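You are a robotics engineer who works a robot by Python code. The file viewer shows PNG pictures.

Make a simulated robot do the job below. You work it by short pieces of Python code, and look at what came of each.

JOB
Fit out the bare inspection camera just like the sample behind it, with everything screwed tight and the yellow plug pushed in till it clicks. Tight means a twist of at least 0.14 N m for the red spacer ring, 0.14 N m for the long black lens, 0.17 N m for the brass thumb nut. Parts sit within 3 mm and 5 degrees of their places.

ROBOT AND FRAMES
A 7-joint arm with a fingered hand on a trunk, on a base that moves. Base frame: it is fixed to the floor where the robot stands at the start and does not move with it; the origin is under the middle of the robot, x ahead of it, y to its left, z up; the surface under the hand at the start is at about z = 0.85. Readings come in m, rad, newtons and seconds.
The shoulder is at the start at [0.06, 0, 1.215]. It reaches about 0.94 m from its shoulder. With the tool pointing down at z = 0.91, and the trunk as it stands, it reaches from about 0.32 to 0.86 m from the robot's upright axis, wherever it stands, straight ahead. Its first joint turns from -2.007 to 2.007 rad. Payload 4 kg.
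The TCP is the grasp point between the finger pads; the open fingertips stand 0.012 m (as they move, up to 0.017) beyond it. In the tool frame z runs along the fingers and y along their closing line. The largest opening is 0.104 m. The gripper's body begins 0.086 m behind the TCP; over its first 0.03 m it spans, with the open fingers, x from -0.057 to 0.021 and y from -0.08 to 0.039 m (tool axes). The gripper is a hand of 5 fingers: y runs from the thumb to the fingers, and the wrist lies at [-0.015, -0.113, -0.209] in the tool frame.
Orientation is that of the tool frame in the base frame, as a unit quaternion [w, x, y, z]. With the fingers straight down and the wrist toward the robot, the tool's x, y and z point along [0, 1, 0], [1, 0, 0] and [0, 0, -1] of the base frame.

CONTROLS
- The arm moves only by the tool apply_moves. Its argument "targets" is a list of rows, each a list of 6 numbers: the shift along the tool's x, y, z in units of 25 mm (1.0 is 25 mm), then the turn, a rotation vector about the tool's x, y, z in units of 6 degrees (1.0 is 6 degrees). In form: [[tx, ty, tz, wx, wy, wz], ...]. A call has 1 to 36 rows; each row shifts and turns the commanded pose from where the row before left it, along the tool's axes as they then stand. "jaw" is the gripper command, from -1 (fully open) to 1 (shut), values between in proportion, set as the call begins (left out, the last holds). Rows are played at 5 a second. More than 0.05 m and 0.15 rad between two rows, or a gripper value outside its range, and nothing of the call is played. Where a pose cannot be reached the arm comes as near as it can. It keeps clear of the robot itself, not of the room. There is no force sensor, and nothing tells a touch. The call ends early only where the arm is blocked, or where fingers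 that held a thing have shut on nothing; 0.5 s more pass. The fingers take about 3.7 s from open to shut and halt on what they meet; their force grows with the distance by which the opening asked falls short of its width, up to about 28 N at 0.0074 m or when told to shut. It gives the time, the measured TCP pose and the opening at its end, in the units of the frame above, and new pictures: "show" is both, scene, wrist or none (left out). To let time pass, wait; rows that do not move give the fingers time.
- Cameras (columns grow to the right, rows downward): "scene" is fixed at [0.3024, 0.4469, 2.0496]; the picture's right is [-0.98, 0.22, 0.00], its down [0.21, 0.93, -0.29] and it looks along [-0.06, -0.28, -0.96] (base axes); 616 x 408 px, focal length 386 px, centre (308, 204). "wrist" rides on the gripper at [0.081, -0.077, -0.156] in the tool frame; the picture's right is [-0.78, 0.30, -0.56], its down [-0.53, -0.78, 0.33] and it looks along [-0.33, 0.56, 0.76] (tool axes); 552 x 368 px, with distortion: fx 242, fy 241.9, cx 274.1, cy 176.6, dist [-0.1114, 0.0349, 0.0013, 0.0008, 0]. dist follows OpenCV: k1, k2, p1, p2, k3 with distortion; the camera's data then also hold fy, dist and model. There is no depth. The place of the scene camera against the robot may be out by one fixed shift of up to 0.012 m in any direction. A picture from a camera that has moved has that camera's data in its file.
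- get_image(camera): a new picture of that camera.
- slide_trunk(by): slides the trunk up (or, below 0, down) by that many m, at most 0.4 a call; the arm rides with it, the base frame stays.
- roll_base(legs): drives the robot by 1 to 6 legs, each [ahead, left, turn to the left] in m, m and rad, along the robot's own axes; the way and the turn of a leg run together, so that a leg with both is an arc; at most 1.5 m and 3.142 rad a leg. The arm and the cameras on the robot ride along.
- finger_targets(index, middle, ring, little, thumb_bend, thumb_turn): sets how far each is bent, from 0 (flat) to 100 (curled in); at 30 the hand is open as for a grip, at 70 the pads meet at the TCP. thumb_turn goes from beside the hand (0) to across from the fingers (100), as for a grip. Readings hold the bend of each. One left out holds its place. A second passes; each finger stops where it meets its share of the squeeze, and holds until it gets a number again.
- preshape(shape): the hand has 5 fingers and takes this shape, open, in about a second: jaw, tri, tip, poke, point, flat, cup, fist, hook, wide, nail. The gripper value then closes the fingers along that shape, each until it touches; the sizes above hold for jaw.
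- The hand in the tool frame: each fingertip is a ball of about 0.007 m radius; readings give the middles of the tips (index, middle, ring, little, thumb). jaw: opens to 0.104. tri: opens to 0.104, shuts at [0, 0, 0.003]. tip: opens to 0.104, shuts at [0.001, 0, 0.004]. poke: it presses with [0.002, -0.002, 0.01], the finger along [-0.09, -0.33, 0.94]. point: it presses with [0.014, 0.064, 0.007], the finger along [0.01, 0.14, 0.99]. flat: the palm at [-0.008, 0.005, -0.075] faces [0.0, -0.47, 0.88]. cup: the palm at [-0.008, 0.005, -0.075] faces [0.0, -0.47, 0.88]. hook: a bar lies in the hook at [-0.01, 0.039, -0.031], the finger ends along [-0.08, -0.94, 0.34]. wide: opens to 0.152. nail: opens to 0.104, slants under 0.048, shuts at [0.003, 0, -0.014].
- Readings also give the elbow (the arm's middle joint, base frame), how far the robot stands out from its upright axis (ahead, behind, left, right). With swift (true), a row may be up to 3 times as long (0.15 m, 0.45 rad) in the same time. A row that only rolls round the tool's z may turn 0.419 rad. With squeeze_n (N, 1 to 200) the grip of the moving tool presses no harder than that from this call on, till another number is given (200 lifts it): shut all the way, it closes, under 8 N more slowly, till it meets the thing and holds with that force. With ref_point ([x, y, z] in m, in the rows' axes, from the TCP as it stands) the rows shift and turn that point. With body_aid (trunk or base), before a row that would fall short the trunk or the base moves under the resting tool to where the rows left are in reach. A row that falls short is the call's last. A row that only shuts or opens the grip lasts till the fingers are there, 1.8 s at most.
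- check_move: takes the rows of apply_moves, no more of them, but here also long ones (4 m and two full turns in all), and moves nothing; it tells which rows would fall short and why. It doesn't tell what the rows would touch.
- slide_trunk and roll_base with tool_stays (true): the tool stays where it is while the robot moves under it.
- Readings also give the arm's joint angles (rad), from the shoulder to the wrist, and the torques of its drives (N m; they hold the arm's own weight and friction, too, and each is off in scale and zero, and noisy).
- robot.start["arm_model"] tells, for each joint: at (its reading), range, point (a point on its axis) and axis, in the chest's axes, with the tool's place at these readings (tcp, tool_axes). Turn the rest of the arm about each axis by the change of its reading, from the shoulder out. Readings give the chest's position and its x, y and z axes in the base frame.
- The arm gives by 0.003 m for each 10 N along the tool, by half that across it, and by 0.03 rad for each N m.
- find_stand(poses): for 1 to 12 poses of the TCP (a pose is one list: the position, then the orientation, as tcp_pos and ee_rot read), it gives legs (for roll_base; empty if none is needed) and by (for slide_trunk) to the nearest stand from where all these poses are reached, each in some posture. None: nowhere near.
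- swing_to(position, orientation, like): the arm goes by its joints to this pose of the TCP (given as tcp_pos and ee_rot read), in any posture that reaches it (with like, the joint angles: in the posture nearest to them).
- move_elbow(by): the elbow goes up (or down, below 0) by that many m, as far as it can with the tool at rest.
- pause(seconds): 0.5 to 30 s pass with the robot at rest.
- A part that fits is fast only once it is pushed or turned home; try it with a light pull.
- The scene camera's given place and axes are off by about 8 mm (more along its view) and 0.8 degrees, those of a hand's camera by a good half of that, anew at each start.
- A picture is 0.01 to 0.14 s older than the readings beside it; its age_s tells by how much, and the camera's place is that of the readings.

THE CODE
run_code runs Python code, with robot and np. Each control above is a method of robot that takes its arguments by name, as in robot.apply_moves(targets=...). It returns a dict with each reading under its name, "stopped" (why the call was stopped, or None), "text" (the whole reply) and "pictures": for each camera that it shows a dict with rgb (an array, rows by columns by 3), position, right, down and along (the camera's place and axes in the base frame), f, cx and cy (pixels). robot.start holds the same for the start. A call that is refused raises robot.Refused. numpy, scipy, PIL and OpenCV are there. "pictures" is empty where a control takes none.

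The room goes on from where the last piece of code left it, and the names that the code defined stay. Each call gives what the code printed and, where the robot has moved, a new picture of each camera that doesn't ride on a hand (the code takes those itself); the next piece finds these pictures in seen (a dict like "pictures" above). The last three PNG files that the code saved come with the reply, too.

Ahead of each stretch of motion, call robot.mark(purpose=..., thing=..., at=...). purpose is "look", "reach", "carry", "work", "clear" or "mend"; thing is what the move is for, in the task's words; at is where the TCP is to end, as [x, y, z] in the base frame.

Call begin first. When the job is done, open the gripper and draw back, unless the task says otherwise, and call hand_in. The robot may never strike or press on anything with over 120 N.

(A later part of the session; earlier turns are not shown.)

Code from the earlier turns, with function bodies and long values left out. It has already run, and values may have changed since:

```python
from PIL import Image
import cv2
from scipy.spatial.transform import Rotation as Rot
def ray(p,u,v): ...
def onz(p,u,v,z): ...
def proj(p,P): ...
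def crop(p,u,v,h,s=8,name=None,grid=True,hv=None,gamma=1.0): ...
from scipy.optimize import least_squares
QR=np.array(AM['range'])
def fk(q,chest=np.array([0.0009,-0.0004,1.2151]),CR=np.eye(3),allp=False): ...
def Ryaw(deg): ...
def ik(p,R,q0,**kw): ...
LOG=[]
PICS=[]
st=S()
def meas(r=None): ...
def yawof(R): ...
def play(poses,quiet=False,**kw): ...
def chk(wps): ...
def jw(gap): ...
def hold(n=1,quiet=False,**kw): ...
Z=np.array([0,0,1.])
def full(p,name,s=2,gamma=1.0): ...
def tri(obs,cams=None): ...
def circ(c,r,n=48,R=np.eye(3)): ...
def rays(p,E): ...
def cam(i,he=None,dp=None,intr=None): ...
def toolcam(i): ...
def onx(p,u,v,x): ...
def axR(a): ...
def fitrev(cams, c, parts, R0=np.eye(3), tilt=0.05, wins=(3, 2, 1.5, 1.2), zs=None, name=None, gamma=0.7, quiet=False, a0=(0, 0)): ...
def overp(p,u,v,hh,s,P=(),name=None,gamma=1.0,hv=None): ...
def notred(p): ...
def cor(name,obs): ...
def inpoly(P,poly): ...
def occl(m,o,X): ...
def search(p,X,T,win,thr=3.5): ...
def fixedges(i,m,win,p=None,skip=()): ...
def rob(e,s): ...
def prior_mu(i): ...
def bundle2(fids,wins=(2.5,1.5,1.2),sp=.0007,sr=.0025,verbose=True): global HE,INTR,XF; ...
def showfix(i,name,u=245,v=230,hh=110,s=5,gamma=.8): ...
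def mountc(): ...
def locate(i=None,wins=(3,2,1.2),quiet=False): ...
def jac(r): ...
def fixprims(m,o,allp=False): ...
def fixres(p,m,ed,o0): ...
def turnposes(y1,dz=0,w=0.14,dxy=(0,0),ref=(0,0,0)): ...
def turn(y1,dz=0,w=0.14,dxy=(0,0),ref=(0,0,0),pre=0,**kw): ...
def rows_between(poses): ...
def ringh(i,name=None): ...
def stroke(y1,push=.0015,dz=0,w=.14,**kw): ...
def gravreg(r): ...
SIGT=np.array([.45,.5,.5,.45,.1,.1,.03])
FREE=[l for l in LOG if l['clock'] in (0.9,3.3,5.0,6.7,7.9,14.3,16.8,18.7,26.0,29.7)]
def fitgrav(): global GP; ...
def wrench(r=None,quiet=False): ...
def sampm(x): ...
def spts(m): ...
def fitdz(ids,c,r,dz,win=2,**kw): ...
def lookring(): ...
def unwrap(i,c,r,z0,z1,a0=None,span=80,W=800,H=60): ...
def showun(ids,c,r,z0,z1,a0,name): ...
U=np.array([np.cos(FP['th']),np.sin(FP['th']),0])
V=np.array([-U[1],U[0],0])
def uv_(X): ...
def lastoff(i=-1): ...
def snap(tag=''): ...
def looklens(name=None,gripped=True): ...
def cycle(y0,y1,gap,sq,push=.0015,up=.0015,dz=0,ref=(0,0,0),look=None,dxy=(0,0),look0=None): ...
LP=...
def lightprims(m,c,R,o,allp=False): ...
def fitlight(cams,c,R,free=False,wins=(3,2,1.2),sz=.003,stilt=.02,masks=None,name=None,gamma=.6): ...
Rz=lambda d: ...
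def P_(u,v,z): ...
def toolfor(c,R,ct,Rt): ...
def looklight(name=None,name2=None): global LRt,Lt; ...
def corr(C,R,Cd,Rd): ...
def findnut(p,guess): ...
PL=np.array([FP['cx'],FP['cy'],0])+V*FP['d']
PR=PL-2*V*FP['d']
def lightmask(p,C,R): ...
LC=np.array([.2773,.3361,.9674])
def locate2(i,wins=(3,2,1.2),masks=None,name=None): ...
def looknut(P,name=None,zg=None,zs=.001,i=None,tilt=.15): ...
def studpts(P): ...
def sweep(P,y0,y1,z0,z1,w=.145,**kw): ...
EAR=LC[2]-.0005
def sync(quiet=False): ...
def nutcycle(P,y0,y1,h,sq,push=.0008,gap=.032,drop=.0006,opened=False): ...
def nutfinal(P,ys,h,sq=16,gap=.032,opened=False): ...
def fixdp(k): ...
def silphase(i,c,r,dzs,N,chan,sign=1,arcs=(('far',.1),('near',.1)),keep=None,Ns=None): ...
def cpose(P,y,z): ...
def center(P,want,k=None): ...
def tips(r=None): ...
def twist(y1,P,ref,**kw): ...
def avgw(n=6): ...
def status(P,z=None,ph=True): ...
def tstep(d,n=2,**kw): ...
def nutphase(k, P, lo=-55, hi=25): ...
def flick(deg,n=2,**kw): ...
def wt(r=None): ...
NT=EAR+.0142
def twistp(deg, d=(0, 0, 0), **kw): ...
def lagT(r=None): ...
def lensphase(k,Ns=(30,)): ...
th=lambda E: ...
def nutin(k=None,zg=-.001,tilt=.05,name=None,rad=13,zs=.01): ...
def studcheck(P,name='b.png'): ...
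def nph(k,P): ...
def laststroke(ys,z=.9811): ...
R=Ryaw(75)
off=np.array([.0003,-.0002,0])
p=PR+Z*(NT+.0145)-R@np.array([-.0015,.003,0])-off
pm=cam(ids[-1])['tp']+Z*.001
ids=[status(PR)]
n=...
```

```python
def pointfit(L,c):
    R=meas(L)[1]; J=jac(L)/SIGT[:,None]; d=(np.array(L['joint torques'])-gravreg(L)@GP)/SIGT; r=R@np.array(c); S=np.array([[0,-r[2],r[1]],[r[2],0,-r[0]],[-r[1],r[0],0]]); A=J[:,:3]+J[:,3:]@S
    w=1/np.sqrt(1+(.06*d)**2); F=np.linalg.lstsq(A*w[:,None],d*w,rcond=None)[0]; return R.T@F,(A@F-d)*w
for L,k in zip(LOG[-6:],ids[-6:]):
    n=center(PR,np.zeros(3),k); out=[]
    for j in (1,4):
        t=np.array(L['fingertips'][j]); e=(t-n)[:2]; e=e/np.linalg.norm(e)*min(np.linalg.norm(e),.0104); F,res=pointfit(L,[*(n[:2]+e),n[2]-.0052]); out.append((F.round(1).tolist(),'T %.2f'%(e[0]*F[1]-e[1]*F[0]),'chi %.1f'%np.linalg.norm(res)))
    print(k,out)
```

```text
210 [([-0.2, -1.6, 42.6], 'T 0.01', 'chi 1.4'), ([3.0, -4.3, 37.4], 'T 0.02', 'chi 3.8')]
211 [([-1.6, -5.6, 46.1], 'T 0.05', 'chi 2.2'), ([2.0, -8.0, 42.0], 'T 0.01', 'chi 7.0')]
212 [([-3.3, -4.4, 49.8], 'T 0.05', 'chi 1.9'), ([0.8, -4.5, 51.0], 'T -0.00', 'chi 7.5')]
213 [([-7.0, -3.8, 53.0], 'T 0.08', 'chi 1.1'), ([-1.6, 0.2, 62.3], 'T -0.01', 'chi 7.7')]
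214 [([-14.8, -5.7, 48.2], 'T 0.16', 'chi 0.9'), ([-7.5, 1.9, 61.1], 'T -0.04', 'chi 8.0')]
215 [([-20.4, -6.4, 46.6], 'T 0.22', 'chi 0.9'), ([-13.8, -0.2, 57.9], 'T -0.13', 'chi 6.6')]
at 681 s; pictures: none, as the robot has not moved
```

```python
robot.mark(purpose='clear',thing='brass thumb nut',at=[0.305,0.29,1.03])
pm=cam(ids[-1])['tp']+Z*.001; R=st.cR.copy()
play([((st.cp+pm)/2,R),(pm,R),(pm+Z*.012,R),(pm+np.array([-.004,-.002,.028]),R)]); sync(); k=snap('clear'); locate2(k); nutphase(k,PR); nutphase(k,PL); full(PICS[k],'a.png',gamma=.8)
ims=[]
for j in range(len(PICS)):
    try: c=cam(j)
    except Exception as e: continue
    X=np.array([.168,.245,.858]); q=(X-c['position'])@c['along']; uv=proj(c,X)[0]
    if q>0 and 20<uv[0]<530 and 20<uv[1]<350: print(j,uv.round(0),'%.2f'%q,'%.0f'%yawof(c['tR']),end=' | ')
```

```text
t 682.0 p [0.311 0.295 0.999] yaw 10.0 dp(mm) [  3.8   2.2 -23.7] dR(mrad) [-0.6 -3.  -0.5] gap 0.0049 bend [68.0, 66.0, 95.0, 96.0, 68.0, 100.0] tq [0.13, -12.11, 2.69, -3.55, -0.43, -0.53, -0.03] STOP stopped in row 3: the held thing left the tool; the commanded pose is now the measured one
clock: 682.0
tcp_pos: [0.311, 0.295, 0.999]
ee_rot: [0.001, 0.643, 0.766, 0.001]
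finger_gap: 0.0049
shape: tri
bend: [68.0, 66.0, 95.0, 96.0, 68.0, 100.0]
fingertips: [[0.0097, 0.0095, 0.004], [-0.0085, 0.0105, 0.0049], [-0.0255, -0.0065, -0.0569], [-0.0364, -0.0082, -0.0617], [-0.0005, -0.0109, 0.0033]]
joint angles: [-0.393, 0.595, 0.768, 2.276, 1.4, -0.852, -0.787]
joint torques: [0.13, -12.11, 2.69, -3.55, -0.43, -0.53, -0.03]
elbow: [0.2431, 0.0765, 1.5066]
joints allow a turn about the tool's z of: [5.236, -4.712]
trunk travel left (down, up): [-0.794, 0.196]
robot x, y, heading: [-0.001, -0.0036, 0.0]
stands out: [0.363, 0.276, 0.325, 0.276]
chest position: [0.0002, 0.0009, 1.2146]
chest axes: [[1.0, -0.0001, -0.0008], [0.0001, 1.0, -0.0014], [0.0008, 0.0014, 1.0]]
stopped in row 3: the held thing left the tool; the commanded pose is now the measured one
sync dp [-0.7 -1.5 -0.9] dR [ 1.9 -2.5  2.2] res 0.33
pic 216 clear
loc 216 [0.3099 0.295  0.9991] -cmd [-0.4  1.5  0.9] yaw 10.20 n 165 mad 0.11
   pic 216 yaw 10.2 near [1.1, 0.149, 87.0] far [nan, 0.0, 24.0]
   pic 216 yaw 10.2 near [7.7, 0.134, 157.0] far [4.5, 0.146, 191.0]
5 [ 56. 176.] 0.27 55 | 6 [101. 225.] 0.25 86 | 7 [ 58. 274.] 0.18 90 | 8 [ 53. 274.] 0.16 90 | 9 [ 52. 274.] 0.16 90 | 10 [299. 349.] 0.24 -18 | 11 [ 53. 272.] 0.16 90 | 12 [303. 344.] 0.24 -20 | 13 [302. 343.] 0.25 -20 | 14 [301. 343.] 0.25 -20 | 15 [ 52. 273.] 0.16 90 | 16 [302. 344.] 0.25 -20 | 17 [ 53. 273.] 0.16 90 | 18 [303. 345.] 0.24 -20 | 19 [ 52. 273.] 0.16 90 | 20 [303. 344.] 0.24 -20 | 21 [ 50. 274.] 0.15 90 | 22 [303. 345.] 0.24 -20 | 23 [ 51. 275.] 0.16 90 | 24 [302. 345.] 0.24 -20 | 25 [ 51. 272.] 0.16 90 | 26 [303. 343.] 0.24 -20 | 27 [ 51. 271.] 0.16 90 | 28 [304. 344.] 0.25 -20 | 29 [304. 345.] 0.24 -19 | 36 [202. 132.] 0.33 -172 | 37 [206. 130.] 0.32 -172 | 38 [299. 300.] 0.31 -42 | 39 [207. 129.] 0.32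 -172 | 40 [301. 300.] 0.31 -42 | 41 [206. 130.] 0.32 -172 | 42 [300. 299.] 0.31 -42 | 43 [207. 130.] 0.32 -172 | 44 [299. 299.] 0.31 -42 | 45 [299. 300.] 0.31 -42 | 46 [304. 281.] 0.33 -52 | 49 [ 81. 310.] 0.21 75 | 50 [ 82. 313.] 0.20 74 | 51 [ 83. 314.] 0.20 75 | 52 [ 83. 316.] 0.19 75 | 53 [ 80. 319.] 0.18 74 | 54 [ 85. 324.] 0.20 75 | 58 [143. 136.] 0.29 180 | 59 [142. 134.] 0.29 180 | 60 [142. 134.] 0.29 180 | 61 [304. 285.] 0.34 -30 | 62 [304. 285.] 0.35 -30 | 63 [306. 286.] 0.35 -30 | 64 [307. 287.] 0.34 -30 | 65 [308. 287.] 0.34 -30 | 66 [143. 129.] 0.28 -180 | 67 [308. 288.] 0.34 -30 | 68 [142. 128.] 0.28 180 | 69 [308. 286.] 0.34 -30 | 70 [141. 128.] 0.28 180 | 71 [308. 289.] 0.33 -30 | 72 [309. 287.] 0.34 -30 | 73 [143. 128.] 0.28 -180 | 74 [309. 286.] 0.34 -30 | 75 [143. 127.] 0.28 -180 | 76 [309. 287.] 0.34 -30 | 77 [142. 128.] 0.28 -180 | 78 [136. 125.] 0.27 180 | 79 [ 49. 283.] 0.19 112 | 81 [312. 308.] 0.33 -21 | 82 [297. 302.] 0.34 -22 | 83 [144. 128.] 0.28 180 | 84 [145. 128.] 0.28 -180 | 85 [ 43. 278.] 0.19 112 | 87 [306. 302.] 0.33 -22 | 88 [145. 127.] 0.28 -180 | 89 [145. 128.] 0.28 -180 | 90 [ 44. 278.] 0.19 112 | 92 [307. 304.] 0.32 -22 | 98 [279. 349.] 0.28 3 | 99 [290. 334.] 0.30 -5 | 100 [300. 324.] 0.31 -13 | 101 [ 42. 323.] 0.18 100 | 102 [ 43. 323.] 0.18 100 | 103 [ 45. 326.] 0.18 100 | 147 [ 69. 337.] 0.19 90 | 148 [ 61. 347.] 0.19 90 | 155 [290. 336.] 0.30 -4 | 156 [303. 312.] 0.32 -17 | 157 [133. 147.] 0.28 150 | 158 [132. 148.] 0.27 150 | 159 [ 83. 195.] 0.23 120 | 160 [ 64. 283.] 0.20 87 | 163 [259. 340.] 0.28 -12 | 164 [ 78. 311.] 0.20 75 | 165 [ 73. 316.] 0.19 75 | 166 [ 88. 335.] 0.19 67 | 178 [225. 138.] 0.36 -180 | 179 [227. 140.] 0.36 -180 | 180 [228. 139.] 0.36 -180 | 181 [229. 137.] 0.35 -180 | 182 [229. 136.] 0.35 -180 | 184 [231.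 141.] 0.36 -177 | 186 [232. 141.] 0.35 -177 | 188 [232. 141.] 0.35 -177 | 190 [232. 140.] 0.35 -177 | 192 [232. 140.] 0.35 -177 | 194 [233. 140.] 0.35 -177 | 195 [234. 141.] 0.35 -177 | 196 [ 64. 214.] 0.21 90 | 199 [233. 141.] 0.35 -177 | 200 [233. 141.] 0.35 -177 | 201 [165. 132.] 0.30 145 | 202 [153. 134.] 0.30 140 | 203 [152. 137.] 0.29 140 | 204 [127. 146.] 0.27 127 | 205 [104. 164.] 0.25 114 | 206 [ 81. 187.] 0.23 102 | 207 [ 65. 217.] 0.22 88 | 208 [ 55. 252.] 0.20 76 | 209 [ 61. 252.] 0.21 75 | 210 [ 56. 253.] 0.20 75 | 211 [ 55. 294.] 0.19 63 | 212 [ 69. 333.] 0.19 50 |
at 682 s; pictures: scene, a.png
```

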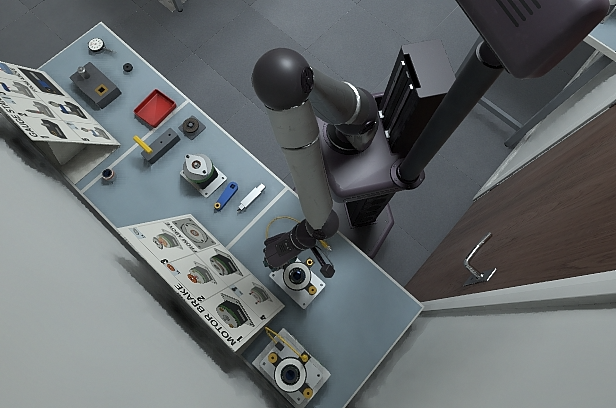

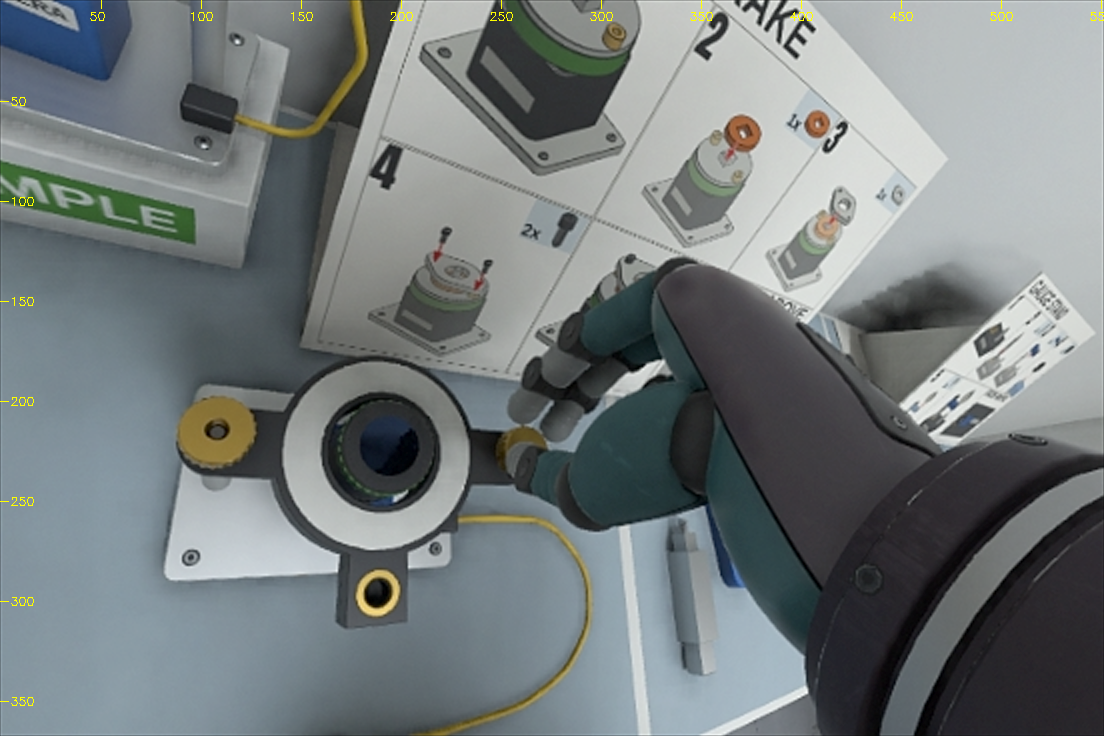

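```python
X=np.array([.168,.245,.858]); ims=[]
for j in (8,53,209,212,164,206,159,180):
    c=cam(j); uv=proj(c,X)[0]; im=crop(PICS[j],uv[0],uv[1],48,5,gamma=.75); cv2.putText(im,str(j),(400,460),0,.7,(255,255,255),2); ims.append(im)
Image.fromarray(np.vstack([np.hstack(ims[:4]),np.hstack(ims[4:])])).save('a.png')
ims=[]; S=np.array([.342,.572,1.055])-U*.05
for j in (8,137,147,119,105,160):
    c=cam(j); uv=proj(c,S)[0]; im=crop(PICS[j],uv[0],uv[1],32,8,gamma=.75); cv2.putText(im,str(j),(400,460),0,.7,(255,255,255),2); ims.append(im)
Image.fromarray(np.vstack([np.hstack(ims[:3]),np.hstack(ims[3:])])).save('b.png')
```

```text
at 682 s; pictures: a.png, b.png
```

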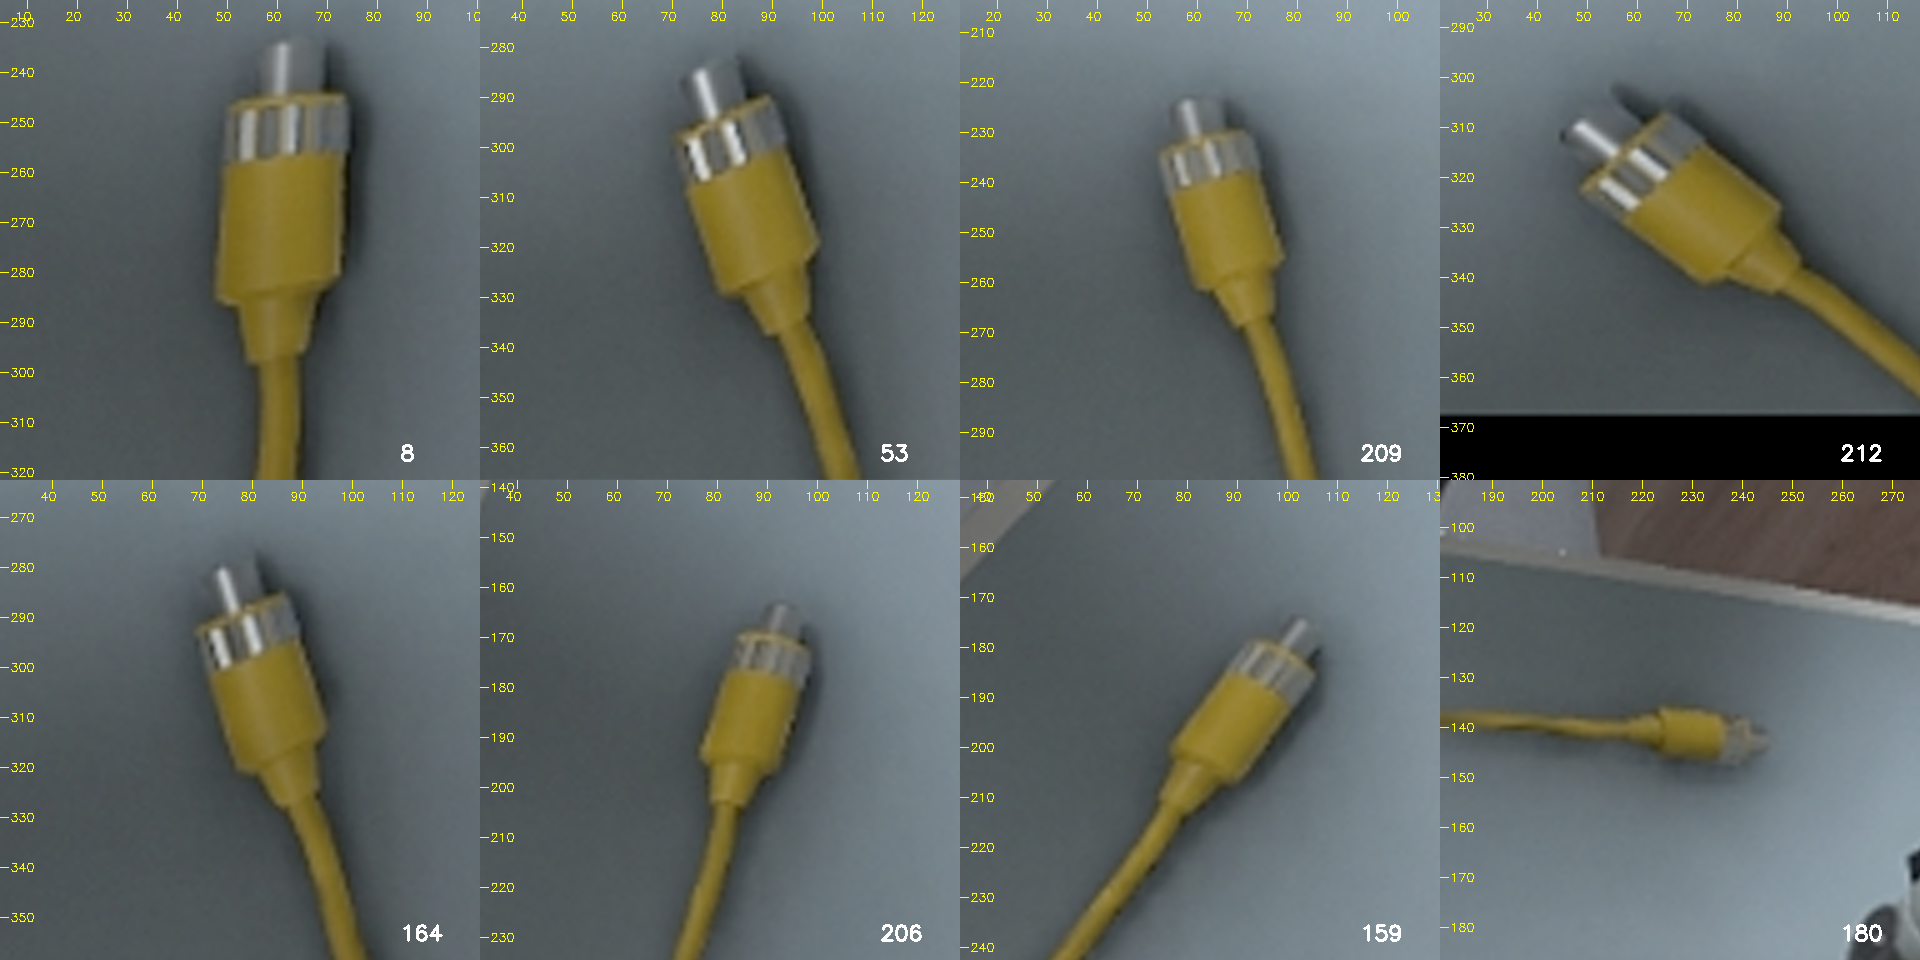

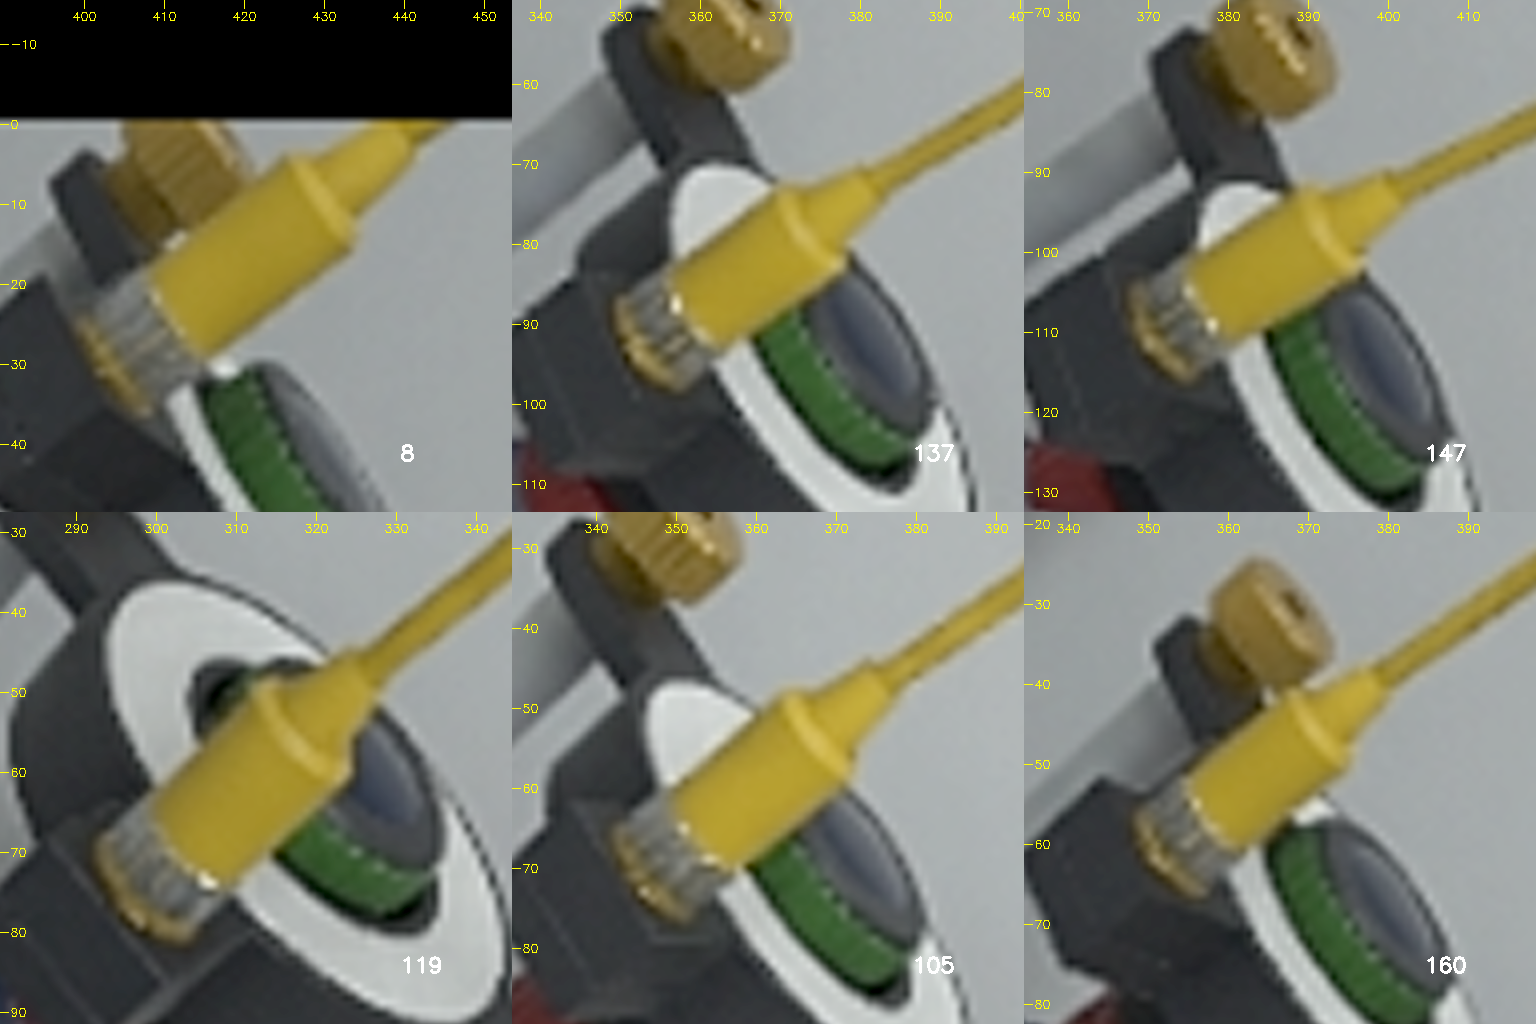

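```python
tipP,e=tri({8:(62.5,233),53:(77.5,283),209:(60,223),212:(49.5,308),164:(76,278.5),206:(93,164),159:(103,176),180:(243.5,143)}); print(tipP,e)
bootP,e=tri({8:(60,297.5),53:(93,336),209:(71.5,267.5),212:(90,340.5),164:(89.5,326),206:(81.5,202.5),159:(77,212),180:(218.5,140)}); print(bootP,e,np.linalg.norm(tipP-bootP))
def unit(v): return v/np.linalg.norm(v)
def plugprims(o,a,D,C):
    rp,lp,rb,lb,lc,r1,r2,lt=D; out={}
    def sil(n,s0,s1,ra,rb_,m):
        for sg in (1,-1):
            X=[]
            for f in np.linspace(.15,.85,m):
                c=o+a*(s0+(s1-s0)*f); r=ra+(rb_-ra)*f; v=C-c; v=v-a*(v@a); d=np.linalg.norm(v); v/=d; X.append(c+r*(v*r/d+sg*np.cross(a,v)*np.sqrt(1-(r/d)**2)))
            out[n+str(sg)]=(np.array(X),np.tile(unit(X[-1]-X[0]),(m,1)))
    def arc(n,s,r,t0,t1,m,both=False):
        c=o+a*s; v=C-c; v=unit(v-a*(v@a)); w=np.cross(a,v); t=np.radians(np.linspace(t0,t1,m)); t=np.r_[t,-t] if both else t
        out[n]=(c+r*(np.outer(np.cos(t),v)+np.outer(np.sin(t),w)),-np.outer(np.sin(t),v)+np.outer(np.cos(t),w))
    sil('body',lc,lb,rb,rb,8); sil('boot',lb+.002,lt,r1,r2,4); sil('pin',-lp,-.002,rp,rp,4); arc('col',lc,rb,-60,60,8); arc('front',0,rb,40,75,3,True); arc('rear',lb,rb,50,80,3,True); arc('tip',-lp,rp*.85,-50,50,4)
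    return out
def fitplug(cams,o,a,D,sD=None,masks=None,wins=(3,2,1.3),so=.01,sa=.2,name=None,skip=(),quiet=False,hh=40):
    e1=unit(np.cross(a,[.3,.5,.8])); e2=np.cross(a,e1); x0=np.r_[o,0,0,D]; x=x0.copy(); sg=np.r_[np.ones(3)*so,sa,sa,np.ones(8)*(1e-7 if sD is None else sD)]; G=lambda x:(x[:3],unit(a+e1*x[3]+e2*x[4]),x[5:])
    for win in wins:
        ob=[]
        for j,c in enumerate(cams):
            for n,(X,T) in plugprims(*G(x),c['position']).items():
                if n in skip: continue
                E,N,ok=search(c,X,T,win)
                if masks: ok&=masks(j,E)
                ob.append((j,n,E[ok],N[ok],ok))
        def f(y):
            pr=[plugprims(*G(y),c['position']) for c in cams]; return np.concatenate([np.sum((proj(cams[j],pr[j][n][0])[ok]-E)*N,1) for j,n,E,N,ok in ob])
        s=least_squares(lambda y:np.r_[rob(f(y),win/3)/.6,(y-x0)/sg],x,x_scale=np.r_[[1e-3]*3,.05,.05,[1e-3]*8]); x=s.x
    sd=np.sqrt(np.diag(np.linalg.pinv(s.jac[:,:5].T@s.jac[:,:5]))); o_,a_,D_=G(x)
    if not quiet: print('plug o',o_.round(4),'+-',(sd[:3]*1e3).round(1),'a',a_.round(3),'+-',sd[3:5].round(3),'D',(D_*1e3).round(1),'mad %.2f'%np.median(abs(f(x))),len(f(x)))
    if name:
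        ims=[]
        for j in list(range(len(cams)))[-3:]:
            c=cams[j]; uv=proj(c,o_+a_*.015)[0]; ims.append(overp(c,uv[0],uv[1],hh,(440 if len(cams)<3 else 300)//hh,[np.vstack([v[0] for v in plugprims(o_,a_,D_,c['position']).values()]),c['position']+rays(c,np.vstack([E for jj,n,E,N,ok in ob if jj==j]))],None,.75))
        Image.fromarray(np.hstack(ims)).save(name)
    return o_,a_,D_
a=unit(bootP-tipP); D0=np.array([.004,.010,.0075,.030,.009,.0048,.0038,.040])
PO,PA,PD=fitplug([cam(j) for j in (180,157,159,160,206,207,164,147,209,212,8)],tipP+a*.01,a,D0,sD=.002,name='a.png')
print(uv_(PO),np.degrees(np.arctan2(-PA[1],-PA[0])))
# the cable
im=PICS[216]['rgb']; c=cam(216)
for uv in [(230,259),(268,260),(283,272),(293,296),(291,322),(270,346),(240,360),(210,367)]: X=onz(c,*uv,.852); print(X.round(3),np.round(uv_(X),3))
print('clamp',onz(cam(180),198,223,.866))
```

```text
[0.1563 0.2704 0.8567] [[0.2, 1.4], [-0.8, 0.8], [-1.0, 0.5], [-0.6, -0.5], [-1.1, 1.0], [0.6, 0.4], [1.0, -0.1], [0.8, 0.6]]
[0.1812 0.2336 0.8599] [[-0.6, 0.3], [0.5, -0.1], [-0.2, -0.3], [-0.1, -0.5], [-0.3, 0.7], [0.4, 0.5], [0.2, -0.7], [-0.2, -0.1]] 0.04450263129337931
plug o [0.1621 0.2632 0.8578] +- [0.1 0.1 0.3] a [ 0.531 -0.847 -0.005] +- [0.007 0.013] D [ 2.9  8.8  6.9 27.8  8.1  4.3  1.2 39.3] mad 0.31 567
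[0.2848 0.1202 0.8578] 122.09312817248845
[0.31  0.256 0.852] [0.401 0.028 0.852]
[0.342 0.206 0.852] [ 0.398 -0.031  0.852]
[0.342 0.175 0.852] [ 0.38  -0.056  0.852]
[0.323 0.143 0.852] [ 0.345 -0.071  0.852]
[0.291 0.129 0.852] [ 0.311 -0.064  0.852]
[0.25  0.145 0.852] [ 0.288 -0.027  0.852]
[0.219 0.177 0.852] [0.281 0.017 0.852]
[0.198 0.208 0.852] [0.282 0.054 0.852]
clamp [0.3026 0.2635 0.866 ]
at 682 s; pictures: a.png
```

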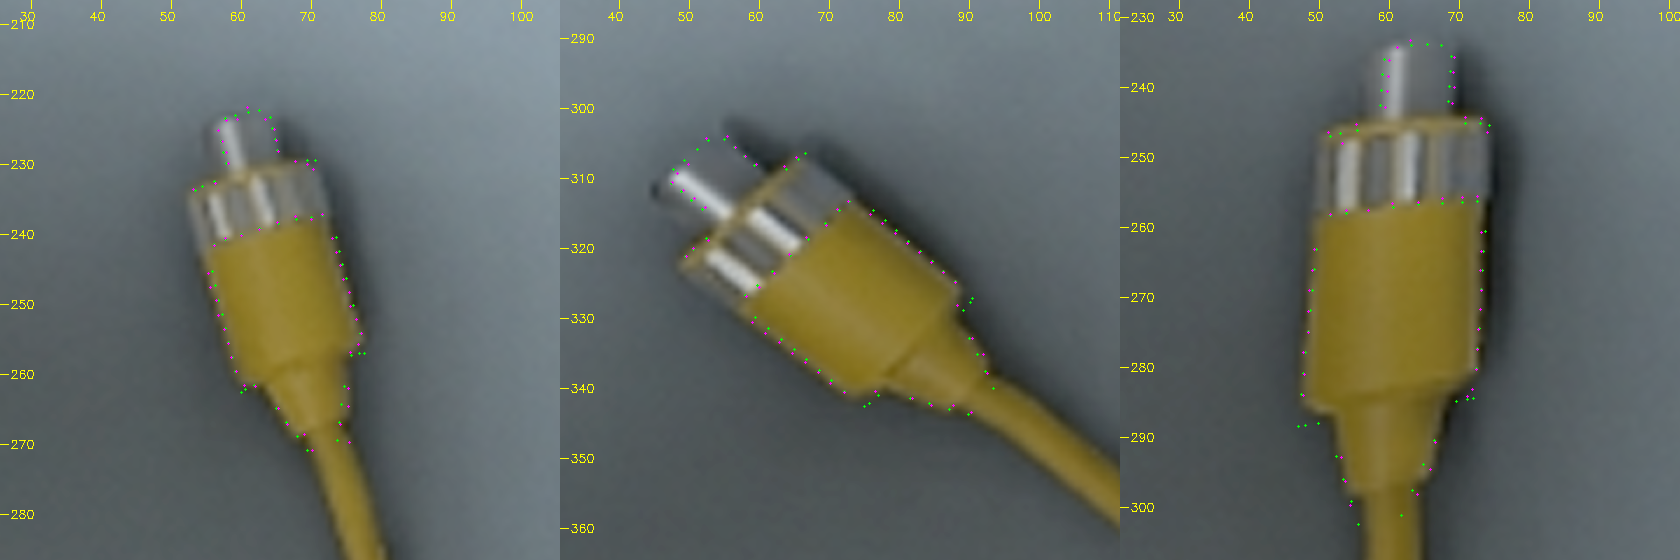

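```python
AM=robot.start['arm_model']
PD=np.array([.0037,.009,.007,.0265,.008,.0045,.003,.0365])
PO,PA,_=fitplug([cam(j) for j in (180,157,159,160,206,207,164,147,209,212,8)],PO,unit(bootP-tipP),PD,name='a.png',skip=('pin1','pin-1'),wins=(2,1.3))
tc=toolcam(123)
for uv,x in (((296,208),0),((315,195),-.018),((310,202),-.027)):
    d=ray(tc,*uv); print('knuckle',((tc['position']+d*(x-tc['position'][0])/d[0])*1e3).round(0))
def Rt(psi,t): return Ryaw(psi)@Rot.from_rotvec([0,np.radians(t),0]).as_matrix()   # t>0: tool z leans toward +x
az=np.degrees(np.arctan2(-PA[1],-PA[0])); psg=az-90; RG=Rt(psg,30); print(az,'pin in tool',RG.T@-PA)
GB=np.array([0,-.0007,.0035]); pg=PO+PA*.017+Z*.0015-RG@GB; print(pg)
SO=LC-U*.0514; print('socket',SO)
for psi in (35,55,70):
    RI=Rt(psi,-60); pi=SO+Z*(.017+.014)-RI@GB
    wps=[(st.cp+Z*.03,st.cR),(pg+Z*.16,Rt(psg,10)),(pg+Z*.05,RG),(pg,RG),(pg+Z*.06,Rt(psg,20)),(pg+Z*.15,Rt((psg+psi)/2,-25)),(pi+Z*.02,RI),(pi,RI),(pi-Z*.02,RI)]
    print(psi,RI@(RG.T@-PA)); chk(wps); q=np.array(st.r['joint angles'])
    for p,R in wps:
        q,e=ik(p,R,q); A=fk(q,allp=True)[2]; print('  ',q.round(2),'%.3f'%e,'elbow',np.round(uv_(A[3]),2),'wrist',np.round(uv_(A[5]),2),'cam',np.round(uv_(p+R@np.array([.081,-.077,-.156])),2))
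print(LP)
Image.fromarray(np.hstack([overp(cam(j),*proj(cam(j),SO)[0],22,12,[circ(SO,.005,24),circ(SO,.0037,24)],None,.55) for j in (216,209,157)])).save('b.png')
```

```text
plug o [0.1613 0.2629 0.8572] +- [0.1 0.1 0.3] a [ 0.557 -0.83  -0.015] +- [0.009 0.016] D [ 3.7  9.   7.  26.5  8.   4.5  3.  36.5] mad 0.26 493
knuckle [  0.   0. -33.]
knuckle [-18.  25. -26.]
knuckle [-27.  29.  -9.]
123.86446407199 pin in tool [0.8734 0.     0.487 ]
[0.1723 0.2477 0.8614]
socket [0.2355 0.3062 0.9674]
35 [-0.0086  0.0123 -0.9999]
would fall short: row 2, 3, 4, 5, 6 (row 2: joint 4 at its end (1 is at the shoulder); short by 0.018 m and 0.052 rad; another posture of the arm reaches the last pose; with body_aid the robot looks for a place from which the rows are in reach)
fingertips at the last pose, as now bent (base frame): [[0.242, 0.316, 0.971], [0.248, 0.308, 0.986], [0.208, 0.335, 1.03], [0.208, 0.334, 1.044], [0.227, 0.301, 0.979]]
   [-0.35  0.5   0.82  2.27  1.52 -0.82 -0.9 ] 0.000 elbow [ 0.21 -0.08  1.52] wrist [0.31 0.09 1.24] cam [0.39 0.17 1.18]
   [ 0.02  1.86  1.76  2.65  0.95 -2.01 -1.32] 0.079 elbow [ 0.32 -0.24  1.12] wrist [0.18 0.07 1.23] cam [0.21 0.16 1.19]
   [ 0.68  1.85  0.78  2.63  0.02 -1.05 -1.21] 0.000 elbow [ 0.14 -0.36  1.12] wrist [ 0.17 -0.01  1.09] cam [0.21 0.1  1.09]
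   [ 0.72  1.93  0.63  2.51 -0.15 -0.97 -1.19] 0.000 elbow [ 0.12 -0.35  1.09] wrist [ 0.17 -0.01  1.04] cam [0.21 0.1  1.04]
   [ 1.05  2.49  0.8   2.65  0.11 -1.51 -2.03] 0.020 elbow [ 0.03 -0.25  0.94] wrist [0.17 0.02 1.11] cam [0.21 0.13 1.1 ]
   [ 0.3   2.71  0.91  2.65 -0.81 -2.01 -2.55] 0.556 elbow [ 0.14 -0.15  0.9 ] wrist [0.11 0.1  1.14] cam [0.21 0.24 1.12]
   [-0.28  2.71  1.53  2.24 -1.09 -2.01 -3.  ] 0.580 elbow [ 0.19 -0.08  0.9 ] wrist [0.18 0.21 1.09] cam [0.29 0.29 1.03]
   [-0.23  2.71  1.47  2.22 -1.04 -2.01 -3.  ] 0.545 elbow [ 0.19 -0.09  0.9 ] wrist [0.19 0.21 1.08] cam [0.29 0.29 1.01]
   [-0.18  2.71  1.42  2.2  -0.99 -2.01 -3.  ] 0.514 elbow [ 0.18 -0.1   0.9 ] wrist [0.19 0.21 1.07] cam [0.29 0.29 0.99]
55 [-0.0123  0.0086 -0.9999]
would fall short: row 2, 3, 4, 5, 6 (row 2: joint 4 at its end (1 is at the shoulder); short by 0.018 m and 0.052 rad; another posture of the arm reaches the last pose; with body_aid the robot looks for a place from which the rows are in reach)
fingertips at the last pose, as now bent (base frame): [[0.238, 0.318, 0.971], [0.247, 0.313, 0.986], [0.2, 0.324, 1.03], [0.2, 0.322, 1.044], [0.229, 0.298, 0.979]]
   [-0.35  0.5   0.82  2.27  1.52 -0.82 -0.9 ] 0.000 elbow [ 0.21 -0.08  1.52] wrist [0.31 0.09 1.24] cam [0.39 0.17 1.18]
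   [ 0.02  1.86  1.76  2.65  0.95 -2.01 -1.32] 0.079 elbow [ 0.32 -0.24  1.12] wrist [0.18 0.07 1.23] cam [0.21 0.16 1.19]
   [ 0.68  1.85  0.78  2.63  0.02 -1.05 -1.21] 0.000 elbow [ 0.14 -0.36  1.12] wrist [ 0.17 -0.01  1.09] cam [0.21 0.1  1.09]
   [ 0.72  1.93  0.63  2.51 -0.15 -0.97 -1.19] 0.000 elbow [ 0.12 -0.35  1.09] wrist [ 0.17 -0.01  1.04] cam [0.21 0.1  1.04]
   [ 1.05  2.49  0.8   2.65  0.11 -1.51 -2.03] 0.020 elbow [ 0.03 -0.25  0.94] wrist [0.17 0.02 1.11] cam [0.21 0.13 1.1 ]
   [ 0.25  2.71  0.97  2.65 -0.78 -2.01 -2.67] 0.472 elbow [ 0.14 -0.15  0.9 ] wrist [0.11 0.1  1.14] cam [0.19 0.23 1.12]
   [-0.16  2.62  1.38  2.35 -0.92 -2.01 -3.  ] 0.408 elbow [ 0.2  -0.11  0.91] wrist [0.17 0.18 1.1 ] cam [0.24 0.26 1.03]
   [-0.16  2.66  1.37  2.3  -0.94 -2.01 -3.  ] 0.351 elbow [ 0.19 -0.11  0.9 ] wrist [0.17 0.19 1.09] cam [0.24 0.26 1.01]
   [-0.15  2.7   1.37  2.25 -0.95 -2.01 -3.  ] 0.294 elbow [ 0.18 -0.1   0.9 ] wrist [0.18 0.2  1.07] cam [0.24 0.26 0.99]
70 [-0.0141  0.0051 -0.9999]
would fall short: row 2, 3, 4, 5, 6 (row 2: joint 4 at its end (1 is at the shoulder); short by 0.018 m and 0.052 rad; another posture of the arm reaches the last pose; with body_aid the robot looks for a place from which the rows are in reach)
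fingertips at the last pose, as now bent (base frame): [[0.235, 0.318, 0.971], [0.245, 0.315, 0.986], [0.197, 0.314, 1.03], [0.197, 0.313, 1.044], [0.232, 0.297, 0.979]]
   [-0.35  0.5   0.82  2.27  1.52 -0.82 -0.9 ] 0.000 elbow [ 0.21 -0.08  1.52] wrist [0.31 0.09 1.24] cam [0.39 0.17 1.18]
   [ 0.02  1.86  1.76  2.65  0.95 -2.01 -1.32] 0.079 elbow [ 0.32 -0.24  1.12] wrist [0.18 0.07 1.23] cam [0.21 0.16 1.19]
   [ 0.68  1.85  0.78  2.63  0.02 -1.05 -1.21] 0.000 elbow [ 0.14 -0.36  1.12] wrist [ 0.17 -0.01  1.09] cam [0.21 0.1  1.09]
   [ 0.72  1.93  0.63  2.51 -0.15 -0.97 -1.19] 0.000 elbow [ 0.12 -0.35  1.09] wrist [ 0.17 -0.01  1.04] cam [0.21 0.1  1.04]
   [ 1.05  2.49  0.8   2.65  0.11 -1.51 -2.03] 0.020 elbow [ 0.03 -0.25  0.94] wrist [0.17 0.02 1.11] cam [0.21 0.13 1.1 ]
   [-0.39  1.41  1.48  2.54  1.14 -2.01 -1.33] 0.000 elbow [ 0.38 -0.11  1.27] wrist [0.15 0.14 1.21] cam [0.17 0.21 1.12]
   [-0.68  1.23  1.07  2.34  0.93 -2.01 -1.74] 0.000 elbow [ 0.38 -0.02  1.33] wrist [0.18 0.19 1.14] cam [0.21 0.22 1.03]
   [-0.71  1.27  1.01  2.32  0.89 -2.01 -1.7 ] 0.000 elbow [ 0.38 -0.01  1.32] wrist [0.18 0.19 1.12] cam [0.21 0.22 1.01]
   [-0.73  1.32  0.95  2.29  0.84 -2.01 -1.67] 0.000 elbow [0.39 0.   1.3 ] wrist [0.18 0.19 1.1 ] cam [0.21 0.22 0.99]
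{'ro': np.float64(0.039477564989952835), 'rw': np.float64(0.03665534313643066), 'ri': np.float64(0.0235), 'rwi': np.float64(0.02357028092202342), 'h': np.float64(0.01809609784665065), 'ze': np.float64(-0.0005182933940562872), 'te': np.float64(0.005321811217379129), 'we': np.float64(0.011794480394669567), 'd': np.float64(0.05749105787900534), 'rh': np.float64(0.0033365369141995656), 'ds': np.float64(0.051416052805129626), 'zs': np.float64(-0.00044108017426269623), 'rg': 0.0078, 'rk': np.float64(0.005142082409740845), 'ws': np.float64(0.011), 'ls': np.float64(0.061)}
at 682 s; pictures: scene, a.png, b.png
```

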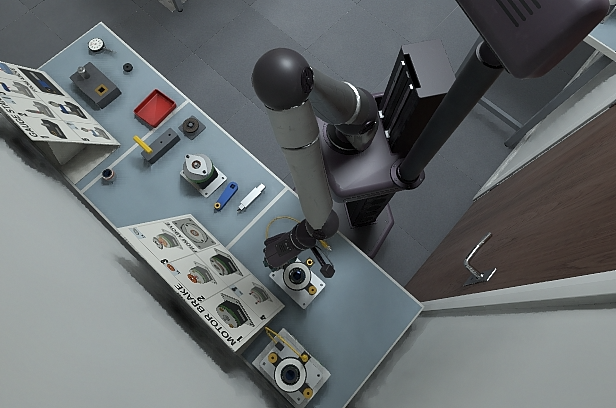

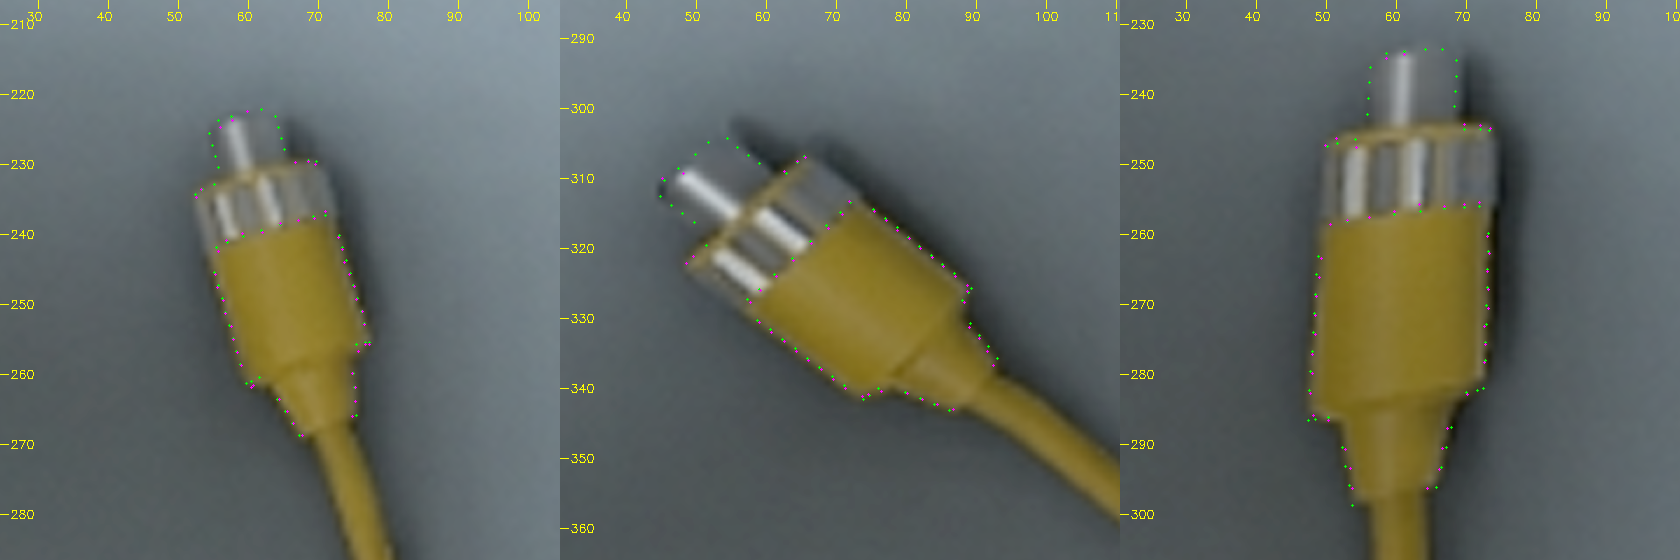

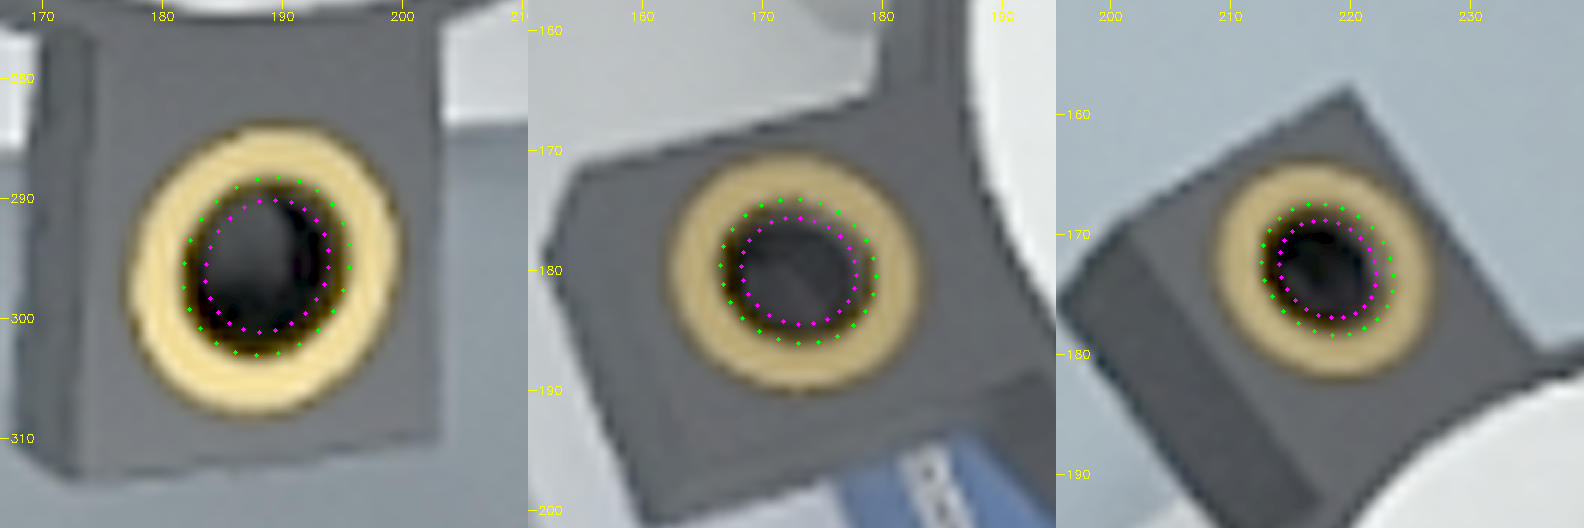

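```python
s=robot.get_image(camera='scene')['pictures']['scene']; sc=dict(cam(999)); sc['rgb']=s['rgb']; crop(sc,470,150,150,3,'a.png',gamma=.7)
for n,uv,z in (('leg foot',(510,147),0),('rail',(484,98),.12),('wall foot',(476,197),0),('wall foot2',(388,279),0),('table corner',(562,76),.85),('table edge',(616,105),.85),('handle',(488,237),1.05),('handle2',(468,264),1.05),('top leg',(178,8),0),('bench edge',(295,193),.85),('bench edge2',(420,306),.85)):
    X=onz(sc,*uv,z); print(n,X.round(2),np.round(uv_(X),2))
def margin(wps,base,hd=0,dz=0,q0=None,verbose=False):
    q=np.array(q0 if q0 is not None else st.r['joint angles']); ch=np.array([0,0,1.2146+dz])+base; CR=Rot.from_rotvec([0,0,hd]).as_matrix(); mid=QR.mean(1); half=np.ptp(QR,axis=1)/2; out=[]
    for p,R in wps:
        def f(x):
            a,B=fk(x,chest=ch,CR=CR); return np.r_[(a-p)*30,3*Rot.from_matrix(B@R.T).as_rotvec(),.05*((x-mid)/half)**3,.005*(x-q)]
        r=least_squares(f,np.clip(q,QR[:,0]+1e-3,QR[:,1]-1e-3),bounds=(QR[:,0],QR[:,1])); q=r.x; e=np.linalg.norm(r.fun[:6]); out.append(min((q-QR[:,0]).min(),(QR[:,1]-q).min()) if e<.02 else -e)
        if verbose: A=fk(q,chest=ch,CR=CR,allp=True)[2]; print('  ',q.round(2),'%.3f'%e,'elbow',np.round(uv_(A[3]),2),'wrist',np.round(uv_(A[5]),2))
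    return np.array(out)
def plugwps(psi):
    RI=Rt(psi,-60); pi=SO+Z*(.017+.014)-RI@GB
    return [(st.cp+Z*.03,st.cR),(pg+Z*.16,Rt(psg,15)),(pg,RG),(pg+Z*.06,Rt(psg,15)),(pg+Z*.15,Rt((psg+psi)/2,-25)),(pi+Z*.02,RI),(pi-Z*.02,RI)]
for du,dv in ((-.15,0),(-.2,0),(-.25,0),(-.3,0),(-.25,.06)):
    for psi in (45,60,75): print(du,dv,psi,margin(plugwps(psi),U*du+V*dv).round(2))
```

```text
leg foot [-1.12 -0.24  0.  ] [-1.05  0.46  0.  ]
rail [-1.   -0.52  0.12] [-1.12  0.16  0.12]
wall foot [-0.81  0.01  0.  ] [-0.65  0.48  0.  ]
wall foot2 [-0.2   0.34  0.  ] [0.04 0.4  0.  ]
table corner [-0.83 -0.18  0.85] [-0.77  0.34  0.85]
table edge [-0.97 -0.02  0.85] [-0.8   0.54  0.85]
handle [-0.24  0.35  1.05] [0.01 0.43 1.05]
handle2 [-0.16  0.41  1.05] [0.11 0.43 1.05]
top leg [ 0.65 -1.63  0.  ] [-0.42 -1.71  0.  ]
bench edge [0.22 0.06 0.85] [ 0.22 -0.08  0.85]
bench edge2 [-0.07  0.49  0.85] [0.23 0.44 0.85]
-0.15 0 45 [0.85 0.33 0.48 0.38 0.51 0.7  0.71]
-0.15 0 60 [0.85 0.33 0.48 0.38 0.46 0.73 0.77]
-0.15 0 75 [0.85 0.33 0.48 0.38 0.42 0.57 0.61]
-0.2 0 45 [1.03 0.49 0.62 0.53 0.65 0.74 0.75]
-0.2 0 60 [1.03 0.49 0.62 0.53 0.6  0.87 0.87]
-0.2 0 75 [1.03 0.49 0.62 0.53 0.55 0.7  0.74]
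-0.25 0 45 [1.03 0.65 0.77 0.69 0.8  0.78 0.79]
-0.25 0 60 [1.03 0.65 0.77 0.69 0.75 0.92 0.9 ]
-0.25 0 75 [1.03 0.65 0.77 0.69 0.7  0.85 0.88]
-0.3 0 45 [0.99 0.82 0.93 0.86 0.96 0.81 0.82]
-0.3 0 60 [0.99 0.82 0.93 0.86 0.91 0.94 0.92]
-0.3 0 75 [0.99 0.82 0.93 0.86 0.87 0.95 0.94]
-0.25 0.06 45 [1.09 0.63 0.77 0.67 0.71 0.87 0.88]
-0.25 0.06 60 [1.09 0.63 0.77 0.67 0.67 0.91 0.94]
-0.25 0.06 75 [1.09 0.63 0.77 0.67 0.63 0.76 0.79]
at 682 s; pictures: a.png
```

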